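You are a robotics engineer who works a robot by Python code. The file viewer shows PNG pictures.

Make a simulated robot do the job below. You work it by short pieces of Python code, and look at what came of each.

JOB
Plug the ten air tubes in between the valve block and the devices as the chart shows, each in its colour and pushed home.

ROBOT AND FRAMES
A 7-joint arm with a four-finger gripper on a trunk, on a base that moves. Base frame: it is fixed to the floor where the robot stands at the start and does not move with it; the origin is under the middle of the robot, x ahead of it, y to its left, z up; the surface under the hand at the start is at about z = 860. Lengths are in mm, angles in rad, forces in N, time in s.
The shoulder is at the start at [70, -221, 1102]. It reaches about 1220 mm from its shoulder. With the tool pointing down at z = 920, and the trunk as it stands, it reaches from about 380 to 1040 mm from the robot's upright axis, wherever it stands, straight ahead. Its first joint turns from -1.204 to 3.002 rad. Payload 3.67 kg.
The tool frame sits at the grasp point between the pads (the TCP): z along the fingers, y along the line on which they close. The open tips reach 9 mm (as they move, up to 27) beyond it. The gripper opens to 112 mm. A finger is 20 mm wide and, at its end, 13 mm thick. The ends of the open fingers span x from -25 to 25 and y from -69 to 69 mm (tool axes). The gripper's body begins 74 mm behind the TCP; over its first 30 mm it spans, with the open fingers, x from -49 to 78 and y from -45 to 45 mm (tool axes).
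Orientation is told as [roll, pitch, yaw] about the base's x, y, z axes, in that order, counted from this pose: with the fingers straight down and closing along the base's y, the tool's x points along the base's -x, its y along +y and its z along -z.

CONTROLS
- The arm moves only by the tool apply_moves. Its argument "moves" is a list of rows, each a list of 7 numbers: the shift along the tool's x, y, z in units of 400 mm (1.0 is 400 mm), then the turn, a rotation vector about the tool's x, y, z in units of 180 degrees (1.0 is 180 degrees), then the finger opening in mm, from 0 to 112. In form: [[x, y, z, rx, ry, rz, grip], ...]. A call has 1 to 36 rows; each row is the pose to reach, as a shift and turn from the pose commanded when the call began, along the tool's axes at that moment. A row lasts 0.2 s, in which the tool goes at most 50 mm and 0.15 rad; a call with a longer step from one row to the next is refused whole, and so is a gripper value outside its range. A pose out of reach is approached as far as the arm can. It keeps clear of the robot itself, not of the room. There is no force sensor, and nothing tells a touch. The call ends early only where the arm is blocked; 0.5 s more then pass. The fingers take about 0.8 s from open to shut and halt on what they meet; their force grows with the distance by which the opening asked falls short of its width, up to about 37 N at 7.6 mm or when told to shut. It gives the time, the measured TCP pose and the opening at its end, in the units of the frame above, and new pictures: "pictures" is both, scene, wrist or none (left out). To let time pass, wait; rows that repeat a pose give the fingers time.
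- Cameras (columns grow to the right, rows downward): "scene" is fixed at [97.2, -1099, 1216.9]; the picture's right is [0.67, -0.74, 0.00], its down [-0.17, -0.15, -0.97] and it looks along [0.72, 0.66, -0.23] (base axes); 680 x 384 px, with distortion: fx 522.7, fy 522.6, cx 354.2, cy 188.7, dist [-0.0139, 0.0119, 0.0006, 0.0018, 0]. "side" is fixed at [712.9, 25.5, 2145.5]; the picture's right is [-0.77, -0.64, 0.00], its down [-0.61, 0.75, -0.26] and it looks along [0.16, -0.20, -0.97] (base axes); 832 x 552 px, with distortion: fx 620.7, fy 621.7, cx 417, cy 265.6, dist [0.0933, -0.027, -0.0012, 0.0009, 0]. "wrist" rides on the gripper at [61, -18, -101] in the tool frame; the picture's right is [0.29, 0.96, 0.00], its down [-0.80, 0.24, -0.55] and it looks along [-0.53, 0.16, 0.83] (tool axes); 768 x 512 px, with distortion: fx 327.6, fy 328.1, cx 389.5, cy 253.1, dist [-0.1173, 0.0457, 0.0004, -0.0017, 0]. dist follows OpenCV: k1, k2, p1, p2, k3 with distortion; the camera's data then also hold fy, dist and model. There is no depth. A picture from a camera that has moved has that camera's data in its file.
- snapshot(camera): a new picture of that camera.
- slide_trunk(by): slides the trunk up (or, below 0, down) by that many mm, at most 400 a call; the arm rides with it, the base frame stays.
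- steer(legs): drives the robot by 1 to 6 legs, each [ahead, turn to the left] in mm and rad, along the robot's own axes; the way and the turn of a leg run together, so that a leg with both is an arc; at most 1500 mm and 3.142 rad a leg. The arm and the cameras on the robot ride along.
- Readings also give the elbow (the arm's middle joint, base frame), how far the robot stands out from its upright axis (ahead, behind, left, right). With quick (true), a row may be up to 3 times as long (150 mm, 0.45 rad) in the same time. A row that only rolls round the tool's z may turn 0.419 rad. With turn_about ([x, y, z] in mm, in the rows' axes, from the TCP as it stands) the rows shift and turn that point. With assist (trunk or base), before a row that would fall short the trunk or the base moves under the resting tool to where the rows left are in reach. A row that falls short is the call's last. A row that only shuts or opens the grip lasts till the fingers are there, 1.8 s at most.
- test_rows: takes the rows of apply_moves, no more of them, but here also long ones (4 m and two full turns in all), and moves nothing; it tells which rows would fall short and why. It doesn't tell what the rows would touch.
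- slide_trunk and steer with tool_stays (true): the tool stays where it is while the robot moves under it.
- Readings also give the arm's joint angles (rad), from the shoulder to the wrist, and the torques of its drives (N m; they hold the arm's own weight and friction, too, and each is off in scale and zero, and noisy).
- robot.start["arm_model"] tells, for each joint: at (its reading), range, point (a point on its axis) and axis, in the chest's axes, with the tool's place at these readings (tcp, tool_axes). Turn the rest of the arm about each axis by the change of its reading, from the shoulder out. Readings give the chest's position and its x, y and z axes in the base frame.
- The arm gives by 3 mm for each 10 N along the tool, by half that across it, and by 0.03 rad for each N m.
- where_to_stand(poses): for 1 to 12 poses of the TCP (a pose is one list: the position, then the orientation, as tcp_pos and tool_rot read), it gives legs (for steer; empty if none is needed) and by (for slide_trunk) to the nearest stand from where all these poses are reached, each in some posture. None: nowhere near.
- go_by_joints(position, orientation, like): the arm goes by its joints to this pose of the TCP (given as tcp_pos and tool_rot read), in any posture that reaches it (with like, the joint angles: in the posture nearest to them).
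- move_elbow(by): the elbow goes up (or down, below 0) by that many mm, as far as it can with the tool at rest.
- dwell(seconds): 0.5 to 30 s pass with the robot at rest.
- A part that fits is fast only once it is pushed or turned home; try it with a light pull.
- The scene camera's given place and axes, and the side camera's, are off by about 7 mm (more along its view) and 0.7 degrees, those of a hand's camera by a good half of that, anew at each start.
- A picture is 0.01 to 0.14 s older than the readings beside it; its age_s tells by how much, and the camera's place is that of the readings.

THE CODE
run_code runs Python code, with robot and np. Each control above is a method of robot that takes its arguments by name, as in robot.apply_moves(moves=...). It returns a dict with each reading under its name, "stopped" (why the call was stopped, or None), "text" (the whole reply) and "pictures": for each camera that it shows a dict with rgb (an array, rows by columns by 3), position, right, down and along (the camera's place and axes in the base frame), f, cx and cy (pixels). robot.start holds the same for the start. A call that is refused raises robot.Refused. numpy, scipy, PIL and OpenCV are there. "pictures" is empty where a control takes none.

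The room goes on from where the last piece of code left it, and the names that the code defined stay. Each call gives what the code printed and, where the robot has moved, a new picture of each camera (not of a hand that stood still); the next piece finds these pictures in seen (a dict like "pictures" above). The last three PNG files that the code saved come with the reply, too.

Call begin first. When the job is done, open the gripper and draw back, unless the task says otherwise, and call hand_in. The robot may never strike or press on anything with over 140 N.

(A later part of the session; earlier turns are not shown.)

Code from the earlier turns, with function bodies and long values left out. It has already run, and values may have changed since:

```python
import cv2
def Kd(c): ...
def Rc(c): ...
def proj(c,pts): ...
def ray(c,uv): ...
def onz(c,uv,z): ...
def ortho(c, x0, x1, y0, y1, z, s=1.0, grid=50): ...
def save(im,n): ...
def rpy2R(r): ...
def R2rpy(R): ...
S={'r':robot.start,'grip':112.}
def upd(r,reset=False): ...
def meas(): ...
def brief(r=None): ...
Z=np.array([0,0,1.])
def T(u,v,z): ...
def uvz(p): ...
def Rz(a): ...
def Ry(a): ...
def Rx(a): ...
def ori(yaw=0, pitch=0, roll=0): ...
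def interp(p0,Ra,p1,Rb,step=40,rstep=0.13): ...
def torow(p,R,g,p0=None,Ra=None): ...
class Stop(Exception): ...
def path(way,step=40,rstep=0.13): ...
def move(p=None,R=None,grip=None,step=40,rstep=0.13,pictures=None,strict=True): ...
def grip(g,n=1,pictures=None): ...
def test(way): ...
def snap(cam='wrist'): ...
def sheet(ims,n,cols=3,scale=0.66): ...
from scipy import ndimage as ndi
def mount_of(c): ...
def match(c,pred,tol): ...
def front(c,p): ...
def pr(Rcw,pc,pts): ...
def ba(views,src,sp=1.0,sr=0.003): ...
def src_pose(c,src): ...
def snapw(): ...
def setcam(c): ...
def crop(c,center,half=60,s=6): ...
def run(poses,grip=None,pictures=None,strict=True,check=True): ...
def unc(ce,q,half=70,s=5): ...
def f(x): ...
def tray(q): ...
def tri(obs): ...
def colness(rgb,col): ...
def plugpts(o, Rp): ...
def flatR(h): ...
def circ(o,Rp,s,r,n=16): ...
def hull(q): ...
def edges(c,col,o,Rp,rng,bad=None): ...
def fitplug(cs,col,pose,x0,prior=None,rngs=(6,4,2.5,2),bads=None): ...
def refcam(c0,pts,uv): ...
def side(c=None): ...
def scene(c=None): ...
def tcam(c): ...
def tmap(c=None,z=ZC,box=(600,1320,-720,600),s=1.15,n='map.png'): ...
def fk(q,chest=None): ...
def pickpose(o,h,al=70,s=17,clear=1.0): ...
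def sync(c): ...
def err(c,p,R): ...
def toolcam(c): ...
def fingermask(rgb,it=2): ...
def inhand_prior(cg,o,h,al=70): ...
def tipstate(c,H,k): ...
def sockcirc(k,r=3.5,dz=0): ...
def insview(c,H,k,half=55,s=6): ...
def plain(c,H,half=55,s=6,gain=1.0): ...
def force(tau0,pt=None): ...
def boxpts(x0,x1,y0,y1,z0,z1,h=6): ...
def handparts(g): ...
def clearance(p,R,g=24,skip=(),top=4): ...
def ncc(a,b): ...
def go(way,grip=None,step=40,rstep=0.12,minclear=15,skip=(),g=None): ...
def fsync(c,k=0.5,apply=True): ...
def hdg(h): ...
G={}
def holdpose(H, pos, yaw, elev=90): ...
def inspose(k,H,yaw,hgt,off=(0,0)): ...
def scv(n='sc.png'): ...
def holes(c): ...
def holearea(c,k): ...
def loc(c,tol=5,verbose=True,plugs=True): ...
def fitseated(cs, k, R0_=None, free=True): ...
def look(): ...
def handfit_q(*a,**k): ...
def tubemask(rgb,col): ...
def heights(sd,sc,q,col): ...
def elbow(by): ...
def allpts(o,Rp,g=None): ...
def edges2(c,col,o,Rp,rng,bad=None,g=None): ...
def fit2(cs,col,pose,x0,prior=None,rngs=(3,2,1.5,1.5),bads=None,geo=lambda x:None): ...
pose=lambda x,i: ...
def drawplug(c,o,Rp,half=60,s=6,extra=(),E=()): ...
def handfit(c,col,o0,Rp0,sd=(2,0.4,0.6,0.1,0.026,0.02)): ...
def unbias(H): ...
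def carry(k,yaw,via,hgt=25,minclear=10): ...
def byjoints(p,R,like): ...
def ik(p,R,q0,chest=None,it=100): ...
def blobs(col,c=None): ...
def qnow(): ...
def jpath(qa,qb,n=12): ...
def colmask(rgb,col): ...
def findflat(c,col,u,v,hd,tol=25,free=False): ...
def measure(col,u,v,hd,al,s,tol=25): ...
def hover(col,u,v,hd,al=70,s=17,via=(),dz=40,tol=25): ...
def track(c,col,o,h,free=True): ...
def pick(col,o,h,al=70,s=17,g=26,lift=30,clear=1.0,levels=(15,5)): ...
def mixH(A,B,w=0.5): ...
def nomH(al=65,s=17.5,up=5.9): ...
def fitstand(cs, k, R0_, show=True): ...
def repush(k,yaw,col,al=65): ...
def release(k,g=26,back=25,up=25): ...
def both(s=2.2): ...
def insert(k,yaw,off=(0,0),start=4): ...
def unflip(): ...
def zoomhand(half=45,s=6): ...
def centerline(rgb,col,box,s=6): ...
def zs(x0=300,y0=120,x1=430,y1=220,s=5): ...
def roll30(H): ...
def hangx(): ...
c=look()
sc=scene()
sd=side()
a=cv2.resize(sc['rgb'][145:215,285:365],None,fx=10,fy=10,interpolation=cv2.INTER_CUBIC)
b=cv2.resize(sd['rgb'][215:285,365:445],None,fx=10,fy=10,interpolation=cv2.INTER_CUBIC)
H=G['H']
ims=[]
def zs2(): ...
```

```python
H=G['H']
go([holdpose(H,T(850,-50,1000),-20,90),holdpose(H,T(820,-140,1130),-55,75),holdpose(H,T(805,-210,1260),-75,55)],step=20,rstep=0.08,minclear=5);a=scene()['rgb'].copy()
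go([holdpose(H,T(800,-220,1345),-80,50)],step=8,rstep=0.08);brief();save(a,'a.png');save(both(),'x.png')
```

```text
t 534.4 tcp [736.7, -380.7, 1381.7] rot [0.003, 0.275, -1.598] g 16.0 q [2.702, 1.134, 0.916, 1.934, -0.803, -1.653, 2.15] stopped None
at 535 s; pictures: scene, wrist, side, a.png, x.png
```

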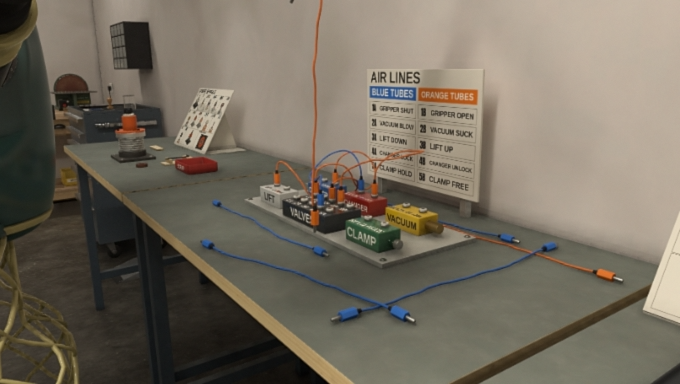

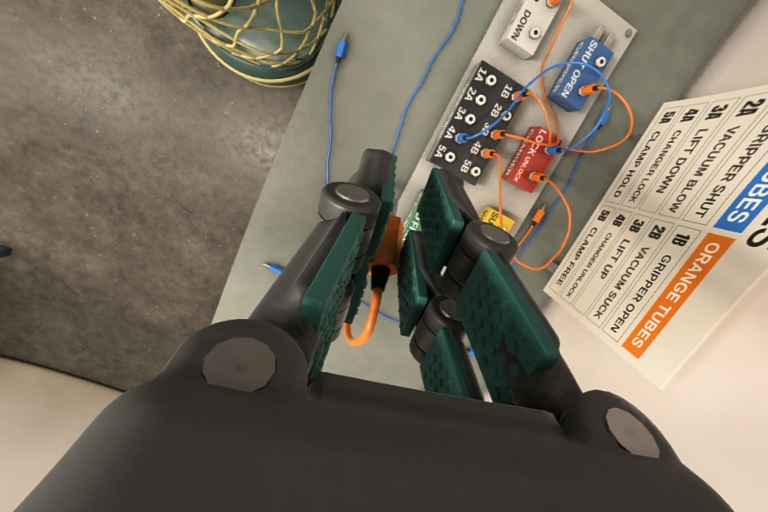

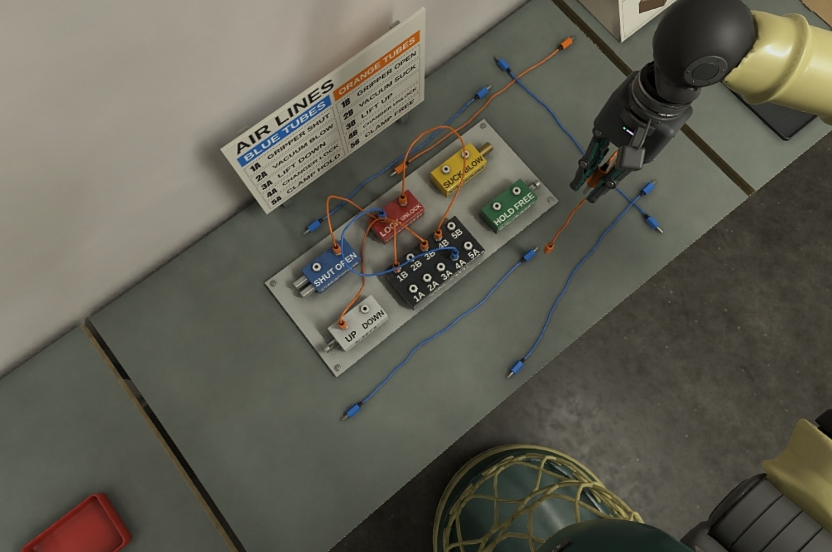

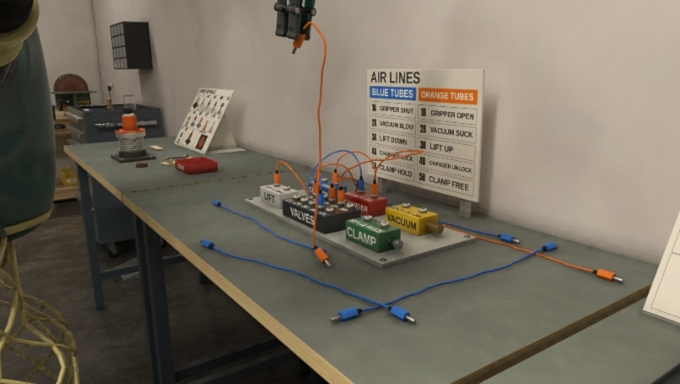

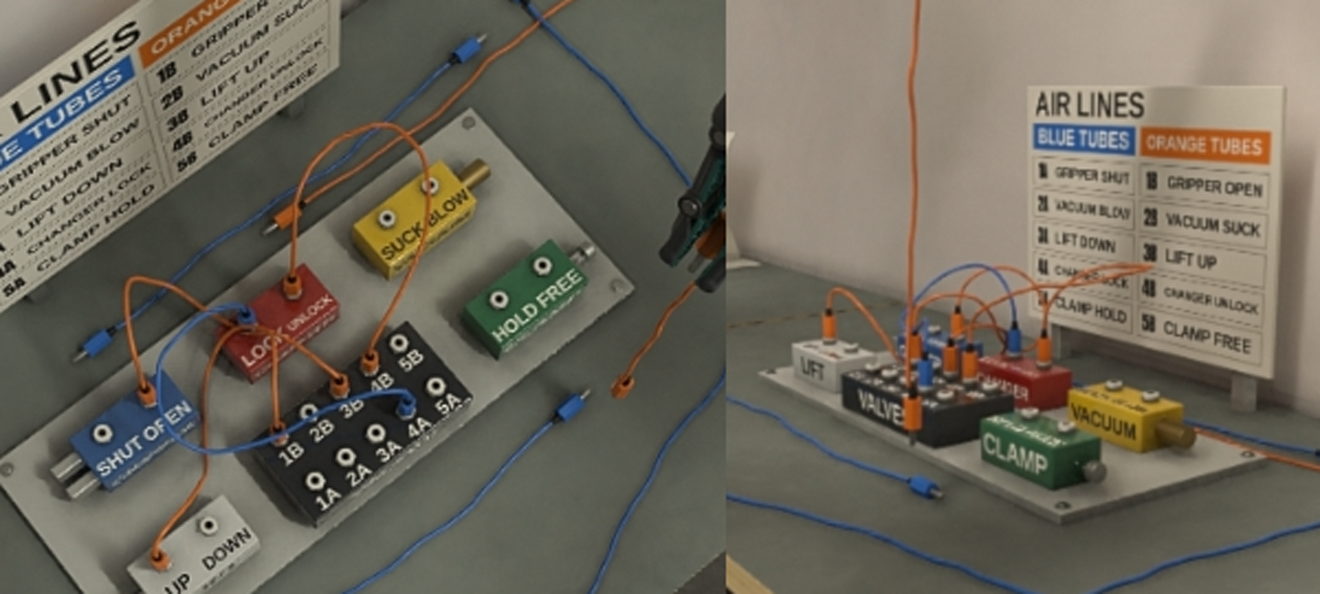

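```python
H=G['H']
go([holdpose(H,T(780,60,1345),-20,50),holdpose(H,T(700,270,1345),50,50)],step=9,rstep=0.05);brief();robot.dwell(seconds=3)
go([holdpose(H,T(700,270,1285),50,50)],step=6);a=side()['rgb'].copy()
go([holdpose(H,T(740,200,1255),48,52),holdpose(H,T(810,90,1140),35,70),holdpose(H,T(860,-10,1010),15,90)],step=15,rstep=0.08);brief();print('elbow',uvz(S['r']['elbow']).round());blobs('o');save(both(),'x.png')
```

```text
t 550.4 tcp [738.0, 118.6, 1384.7] rot [0.005, 0.263, 0.666] g 16.0 q [2.276, 0.206, 1.539, 1.782, -0.698, -1.744, 0.707] stopped None
t 562.7 tcp [811.3, -187.3, 1036.5] rot [0.005, -0.429, 0.05] g 16.0 q [1.974, 0.911, 1.082, 2.389, -1.953, -1.138, 1.319] stopped None
elbow [ 636. -492. 1374.]
o [1151. -158.] axis 98 1132
o [1148. -643.] axis 97 1105
o [1145. -305.] axis 34 280
o [1090.   65.] axis 84 235
o [ 979. -122.] axis 63 218
o [979. -84.] axis 90 177
o [966. 151.] axis 124 216
o [954. 154.] axis 76 212
o [786. 225.] axis 108 932
at 563 s; pictures: scene, wrist, side, x.png
```

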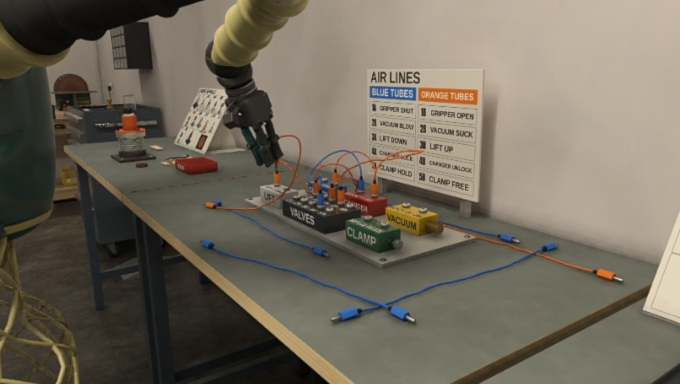

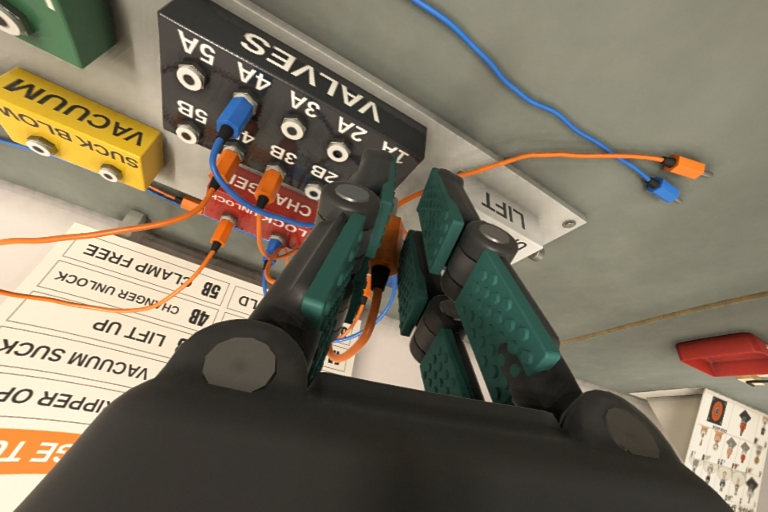

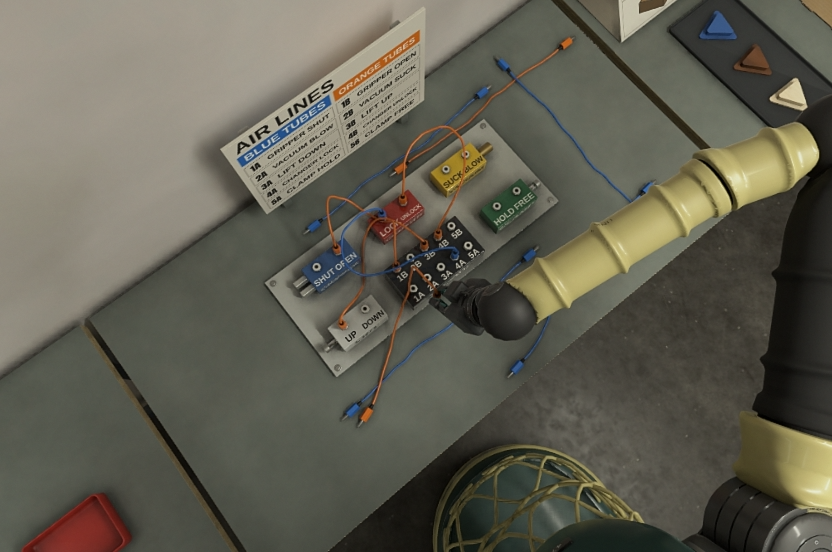

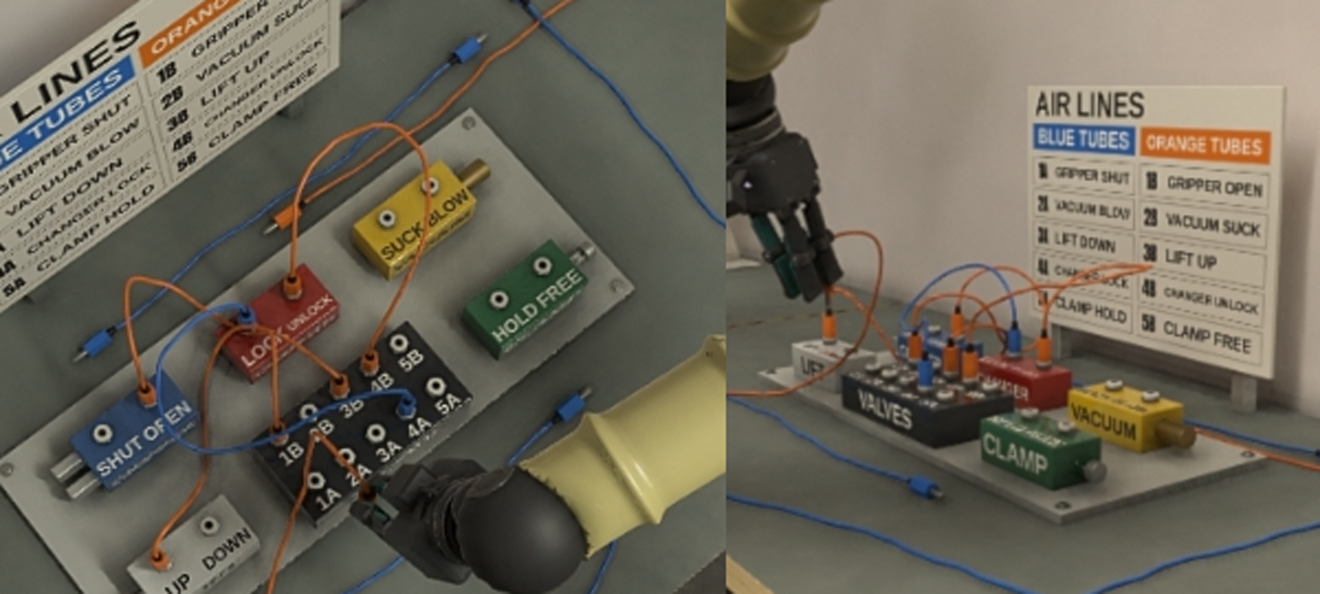

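```python
def skel(c,col,box=None):
    from scipy import ndimage as ndi
    m=tubemask(c['rgb'],col)
    if box: mm=np.zeros_like(m);mm[box[1]:box[3],box[0]:box[2]]=1;m=m&mm
    dt=ndi.distance_transform_edt(m);r_,c_=np.nonzero((dt>=ndi.maximum_filter(dt,3)-0.01)&(dt>=1));return np.c_[c_,r_]
def lift3(c,c2,col,pts,zr=(925,1120)):
    ms=tubemask(c2['rgb'],col);hh,ww=ms.shape
    for q0 in pts:
        zz=np.arange(*zr,1.);P=np.array([onz(c,q0,z)[0] for z in zz]);uv=proj(c2,P)
        hit=ms[uv[:,1].round().astype(int).clip(0,hh-1),uv[:,0].round().astype(int).clip(0,ww-1)];lab,n=ndi.label(hit)
        print(tuple(q0),[uvz(P[lab==i+1].mean(0)).round().tolist() for i in range(n)])
c=look();sd=side();m=tubemask(c['rgb'],'b');pts=[]
for x in(222,235,250,270,290,305,313):
    ys=np.nonzero(m[175:232,x])[0]+175
    if len(ys): pts.append((x,float(np.median(ys))))
lift3(c,sd,'b',pts,(925,1000))
save(cv2.resize(c['rgb'][90:390,170:480],None,fx=3.5,fy=3.5,interpolation=cv2.INTER_CUBIC),'a.png')
```

```text
(222, 183.5) [[924.0, -96.0, 978.0], [902.0, -92.0, 994.0]]
(235, 196.5) [[929.0, -87.0, 980.0]]
(250, 206.5) [[935.0, -76.0, 979.0]]
(270, 215.0) [[942.0, -63.0, 974.0]]
(290, 221.0) [[948.0, -48.0, 969.0]]
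(305, 224.5) [[953.0, -37.0, 963.0]]
(313, 225.5) [[953.0, -31.0, 961.0]]
at 563 s; pictures: a.png
```

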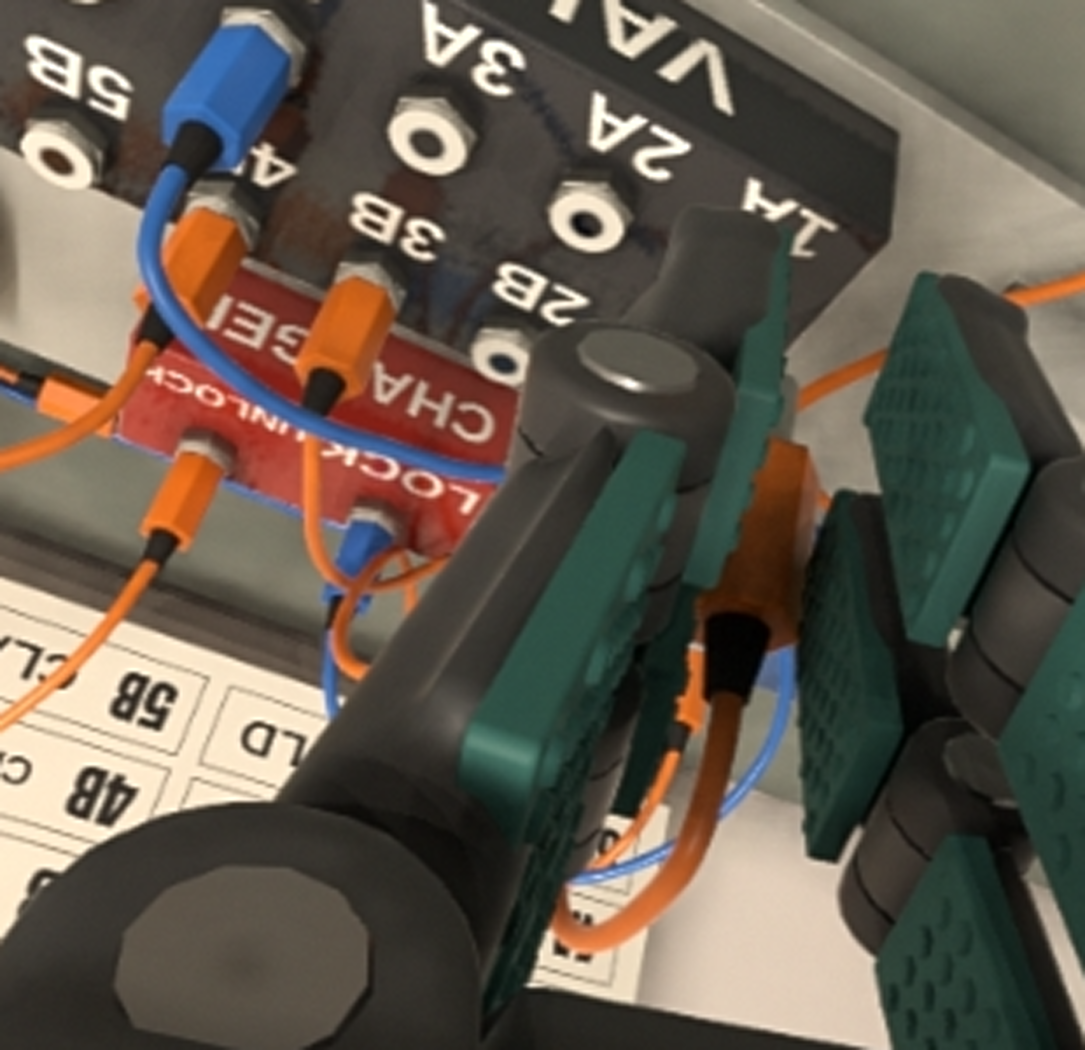

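```python
H=G['H'];ims=[];c=look();fsync(c,0.7)
go([holdpose(H,T(865,-54,960),0,90),holdpose(H,T(880,-54,933),0,90)],step=15,minclear=3);c=look();fsync(c,0.7);ims.append(zs2())
for w in ((925,-54,932),(946,-52,934)):
    go([holdpose(H,T(*w),0,90)],step=10,minclear=3);ims.append(zs2())
sheet(ims,'a.png',3,0.85);save(both(),'x.png')
```

```text
at 567 s; pictures: scene, wrist, side, a.png, x.png
```

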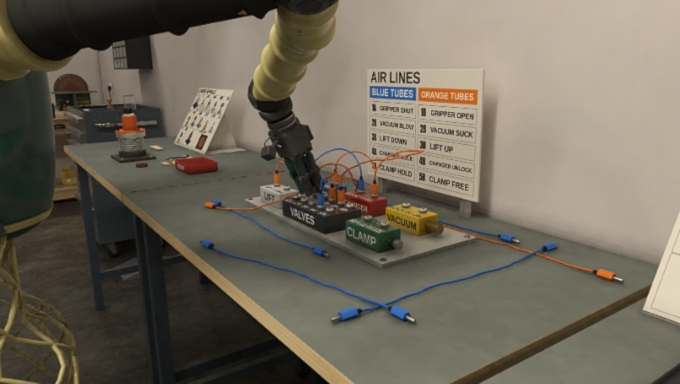

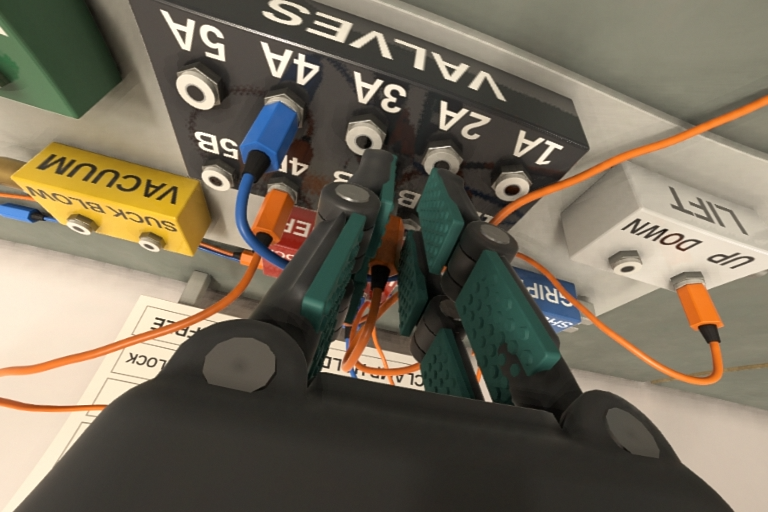

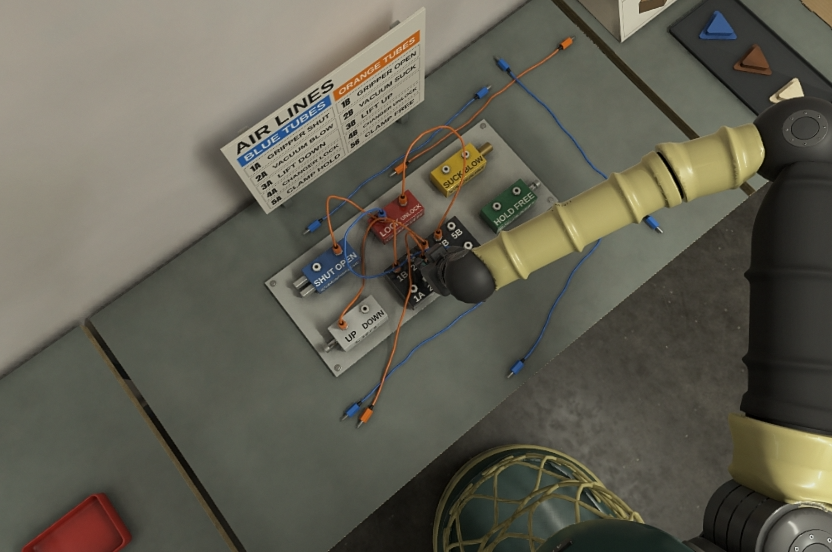

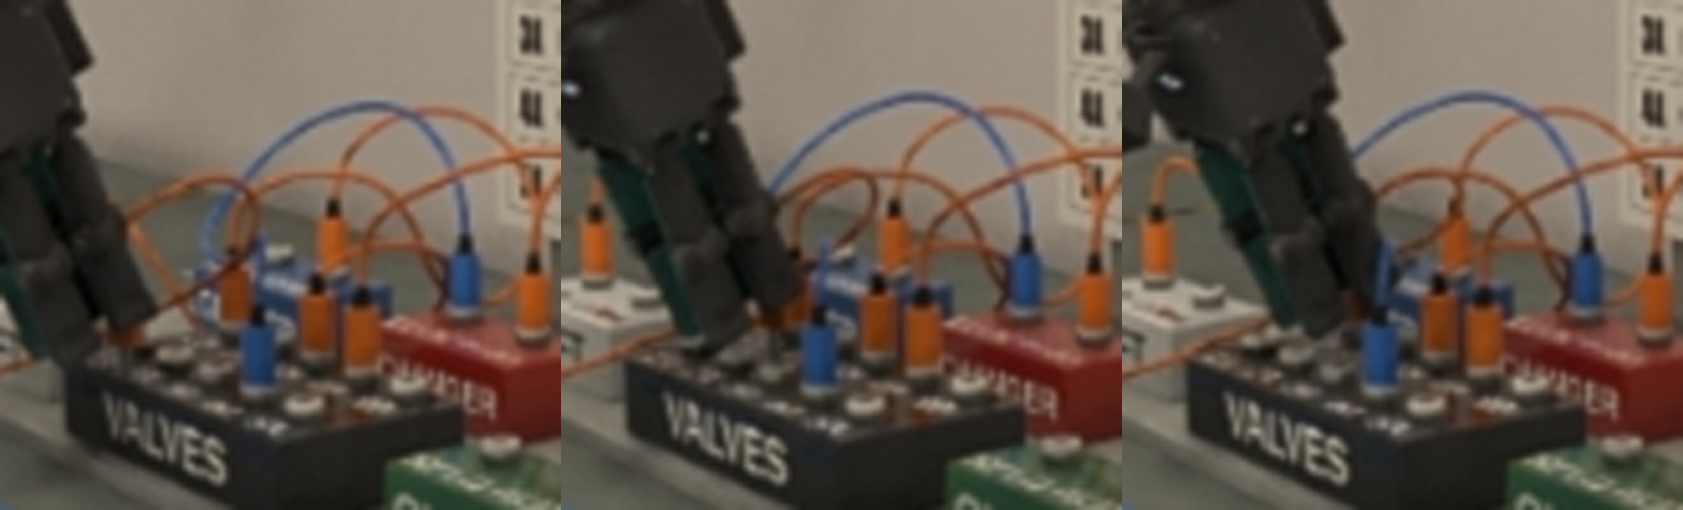

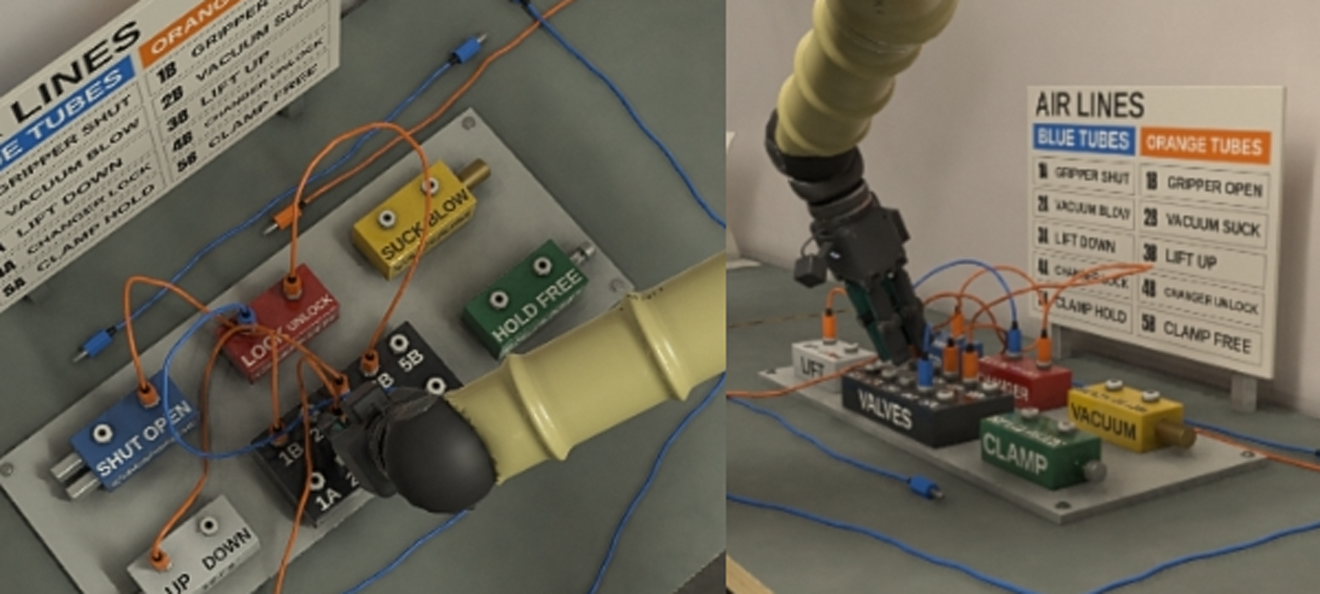

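```python
H=G['H'];ims=[];c=look();fsync(c,0.7)
def zw(c): return cv2.resize(c['rgb'][130:380,260:585],(780,600),interpolation=cv2.INTER_CUBIC)
for w in ((947,-38,931.5),(955,-37,934),(957,-37,941)):
    go([holdpose(H,T(*w),0,90)],step=6,minclear=2)
ims.append(zw(look()))
go([inspose('2B',H,0,6)],step=6,minclear=2);c=look();ims.append(zw(c));print(tipstate(c,H,'2B'))
sheet(ims,'a.png',2,1)
a=cv2.resize(scene()['rgb'][145:215,285:365],None,fx=10,fy=10,interpolation=cv2.INTER_CUBIC)
b=cv2.resize(side()['rgb'][225:295,365:445],None,fx=10,fy=10,interpolation=cv2.INTER_CUBIC)
save(np.hstack([a,b]),'x.png')
```

```text
(array([ 0.05309008, -0.20579383,  6.48395184]), array([0.25, 0.04]))
at 571 s; pictures: scene, wrist, side, a.png, x.png
```

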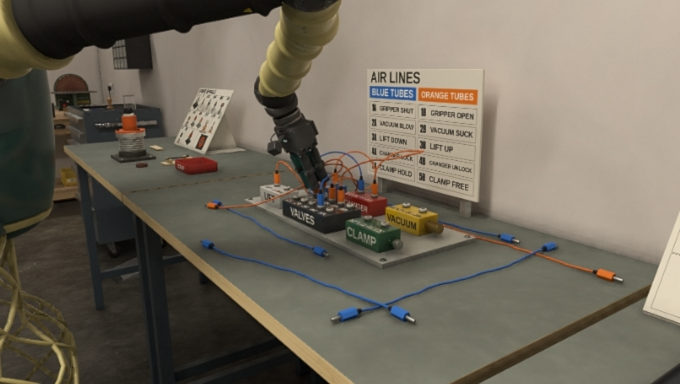

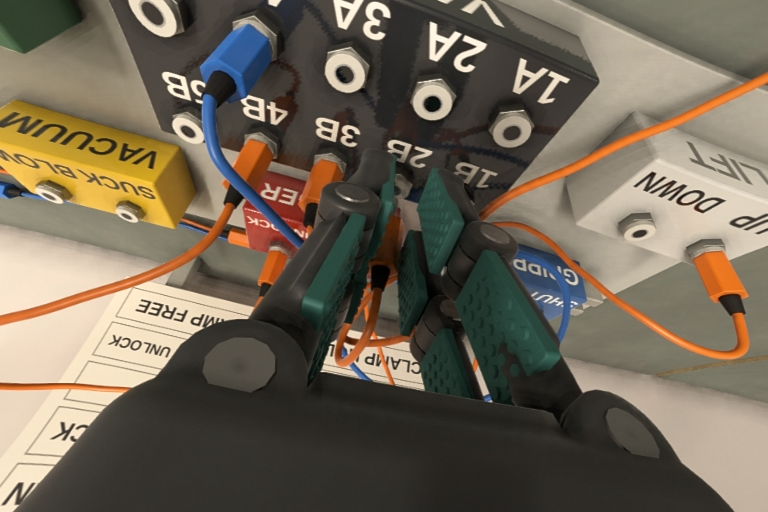

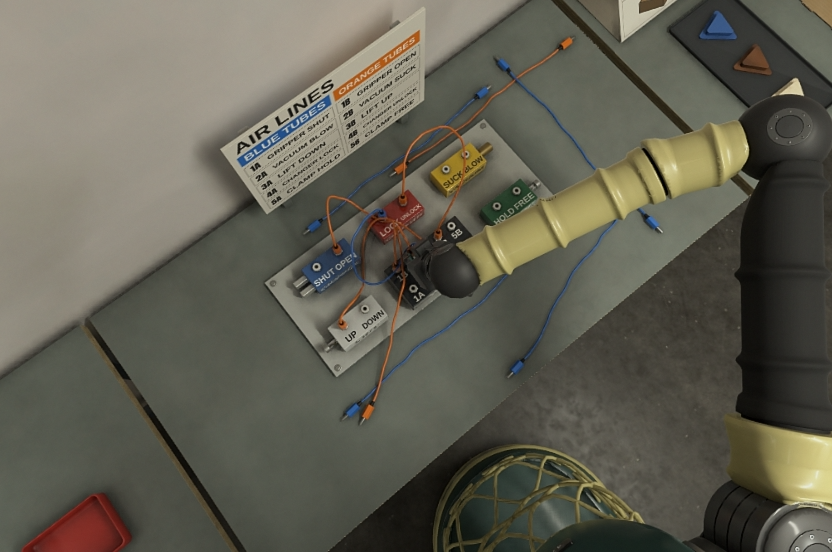

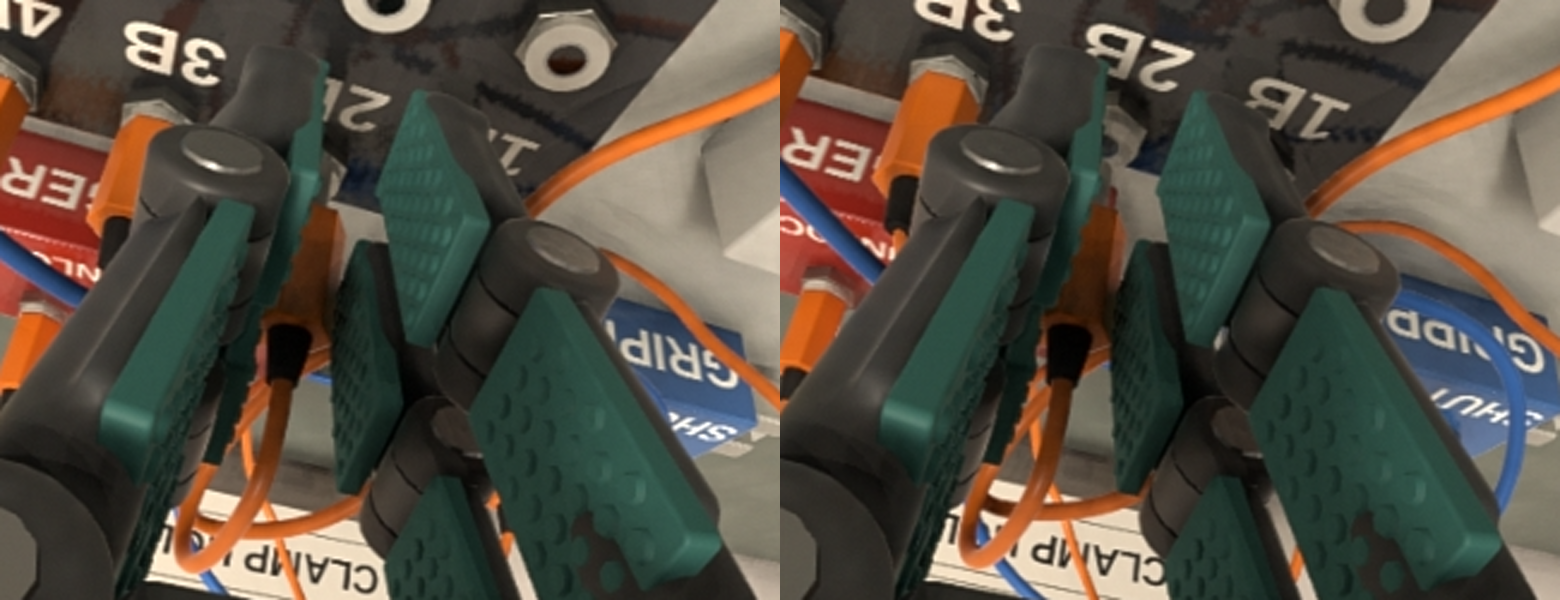

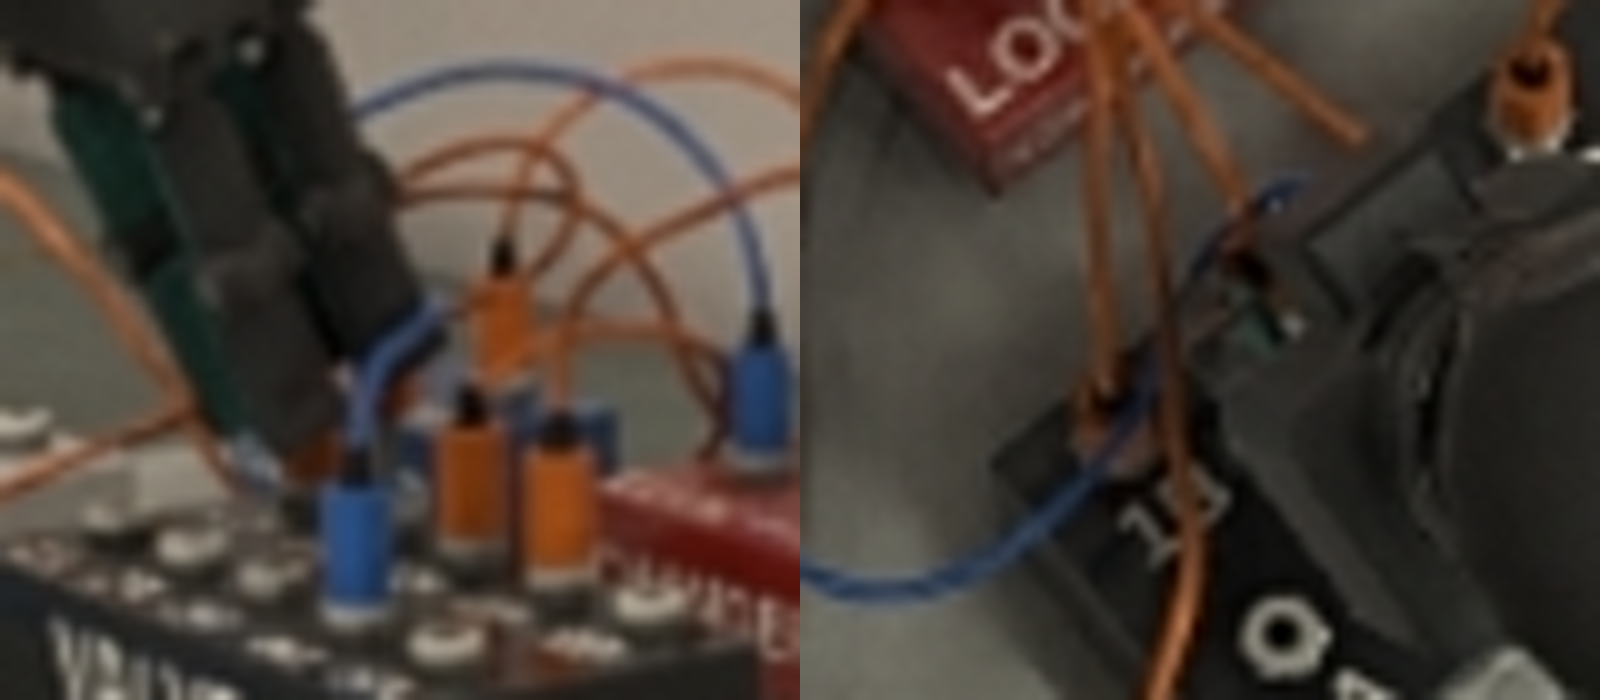

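```python
G['H']=mixH(G['H'],G['H3'],0.4);ok=insert('2B',0)
a=cv2.resize(scene()['rgb'][145:215,285:365],None,fx=10,fy=10,interpolation=cv2.INTER_CUBIC)
b=cv2.resize(side()['rgb'][225:295,365:445],None,fx=10,fy=10,interpolation=cv2.INTER_CUBIC)
save(np.hstack([a,b]),'x.png')
```

```text
above [ 0.42 -0.    3.52] [0.04 0.14] 6
above [-0.82 -0.11  3.35] [-0.28 -0.21] 8
above [-0.34 -0.02  4.12] [-0.28 -0.21] 8
-4 tip [ 0.64 -0.33 -3.07] refit [ 1.07 -0.14 -3.38] F [1.4 2.4 1. ] w 16.0 n 8
-9 tip [ 0.7  -0.03 -6.13] refit [ 1.06  0.06 -6.38] F [2.8 3.5 3.8] w 16.0 n 7
-24 tip [  0.86   0.04 -16.58] refit [  1.1    0.23 -16.94] F [-1.2 -3.1 15. ] w 16.0 n 6
-13.5 tip [  0.71   0.06 -16.58] refit [  0.76   0.1  -16.87] F [ 1.1  3.2 -6.3] w 16.0 n 6
-23 tip [  0.83   0.06 -16.58] refit [  1.1    0.29 -16.95] F [-1.5 -1.4 12.3] w 16.0 n 6
2B HOME
at 580 s; pictures: scene, wrist, side, a.png, x.png
```

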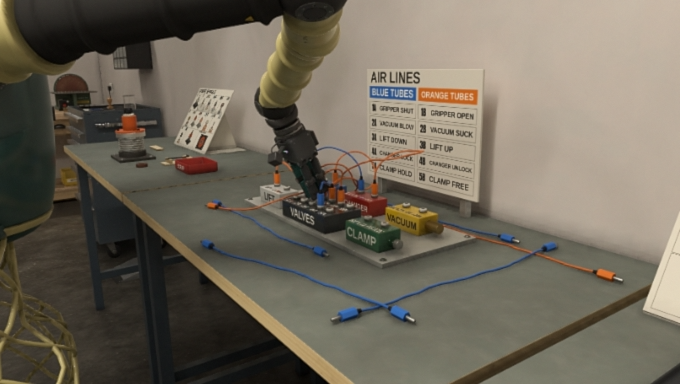

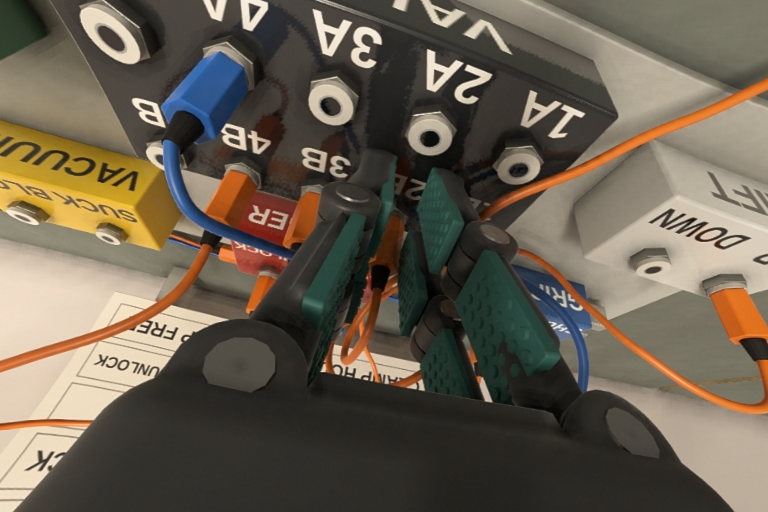

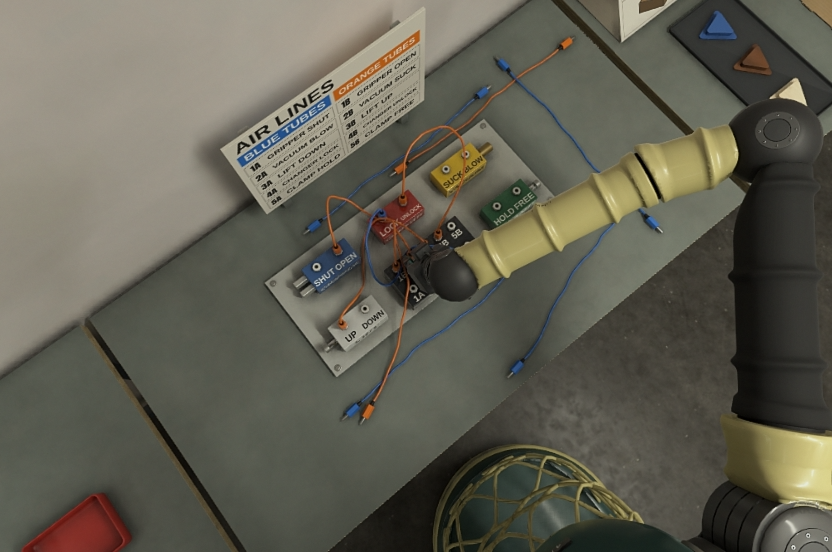

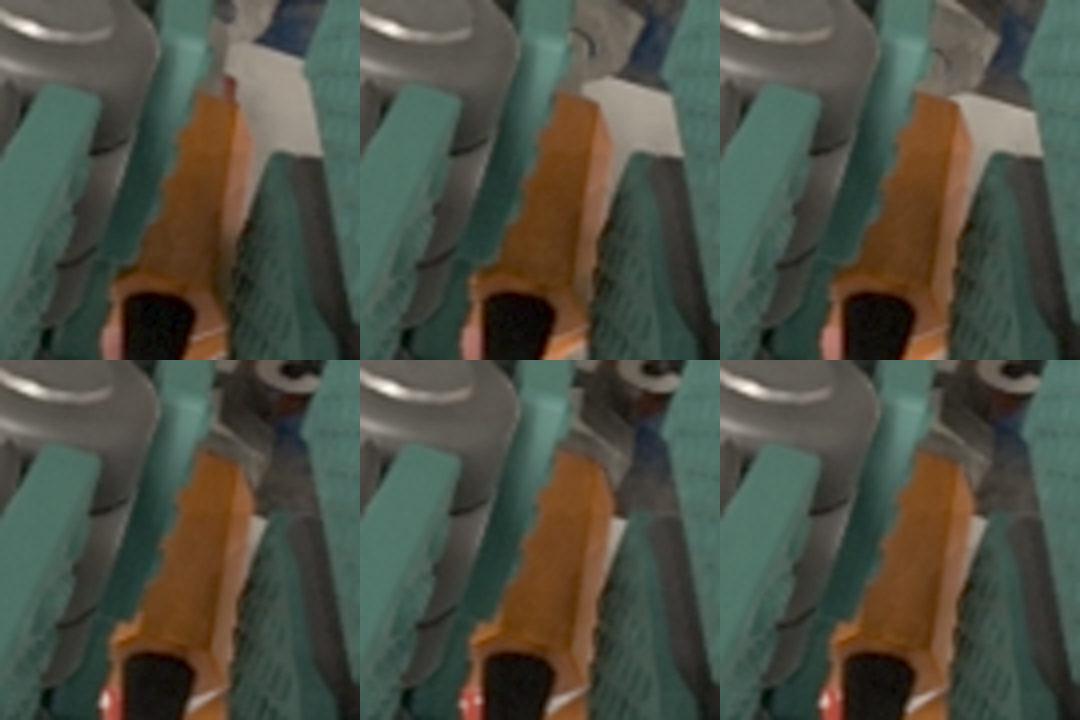

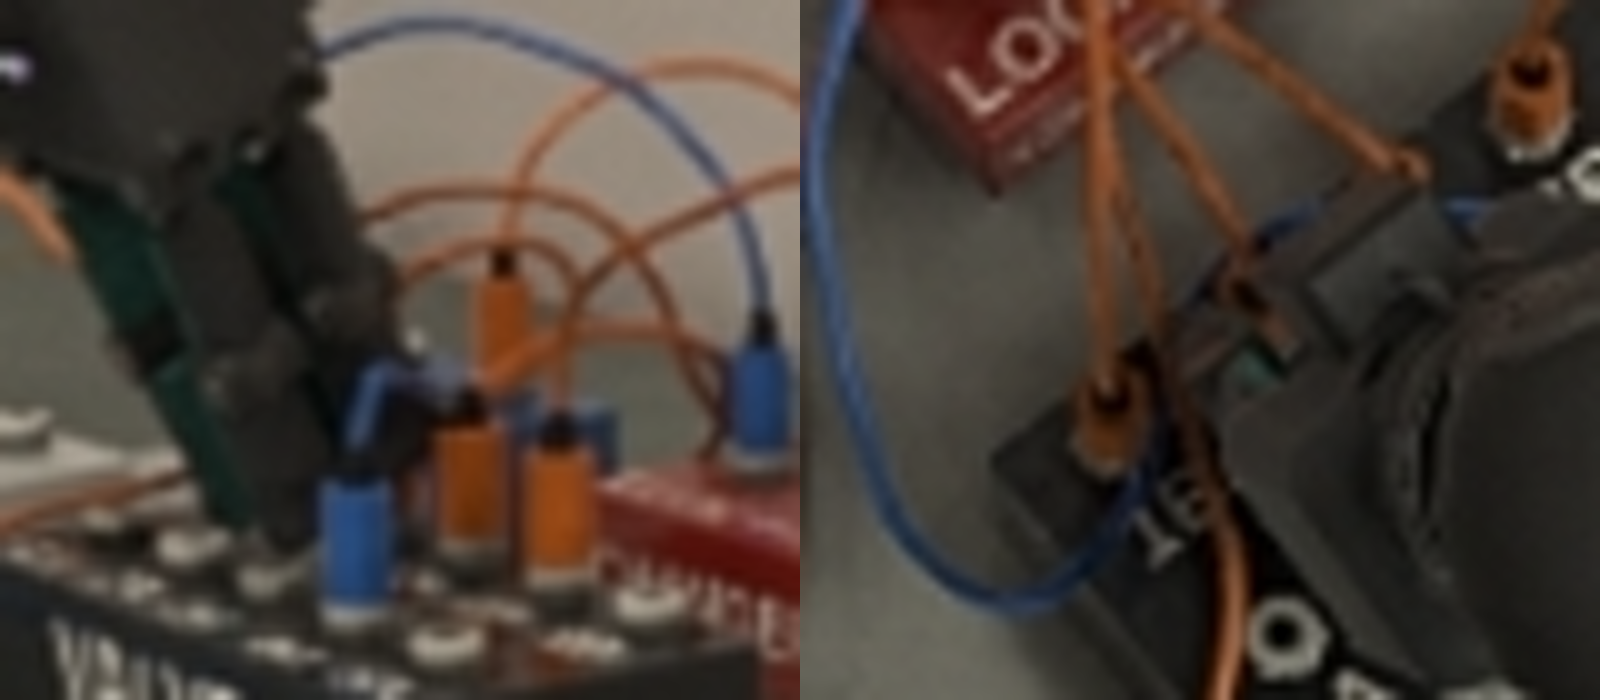

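```python
release('2B',g=20,back=25,up=14);save(G['seat'],'b.png');a=both()
move(S['p']+G['x']*60+25*Z,step=12);save(np.vstack([a,both()]),'x.png');brief()
```

```text
2B offset [ 0.04 -0.14 -0.01] roll 17.4 tilt [-0.3 -1.1] res 0.19 84
t 583.6 tcp [829.6, -211.5, 986.5] rot [-0.004, -0.436, -0.202] g 19.6 q [1.894, 0.873, 1.04, 2.335, -2.079, -1.201, 1.583] stopped None
at 584 s; pictures: scene, wrist, side, b.png, x.png
```

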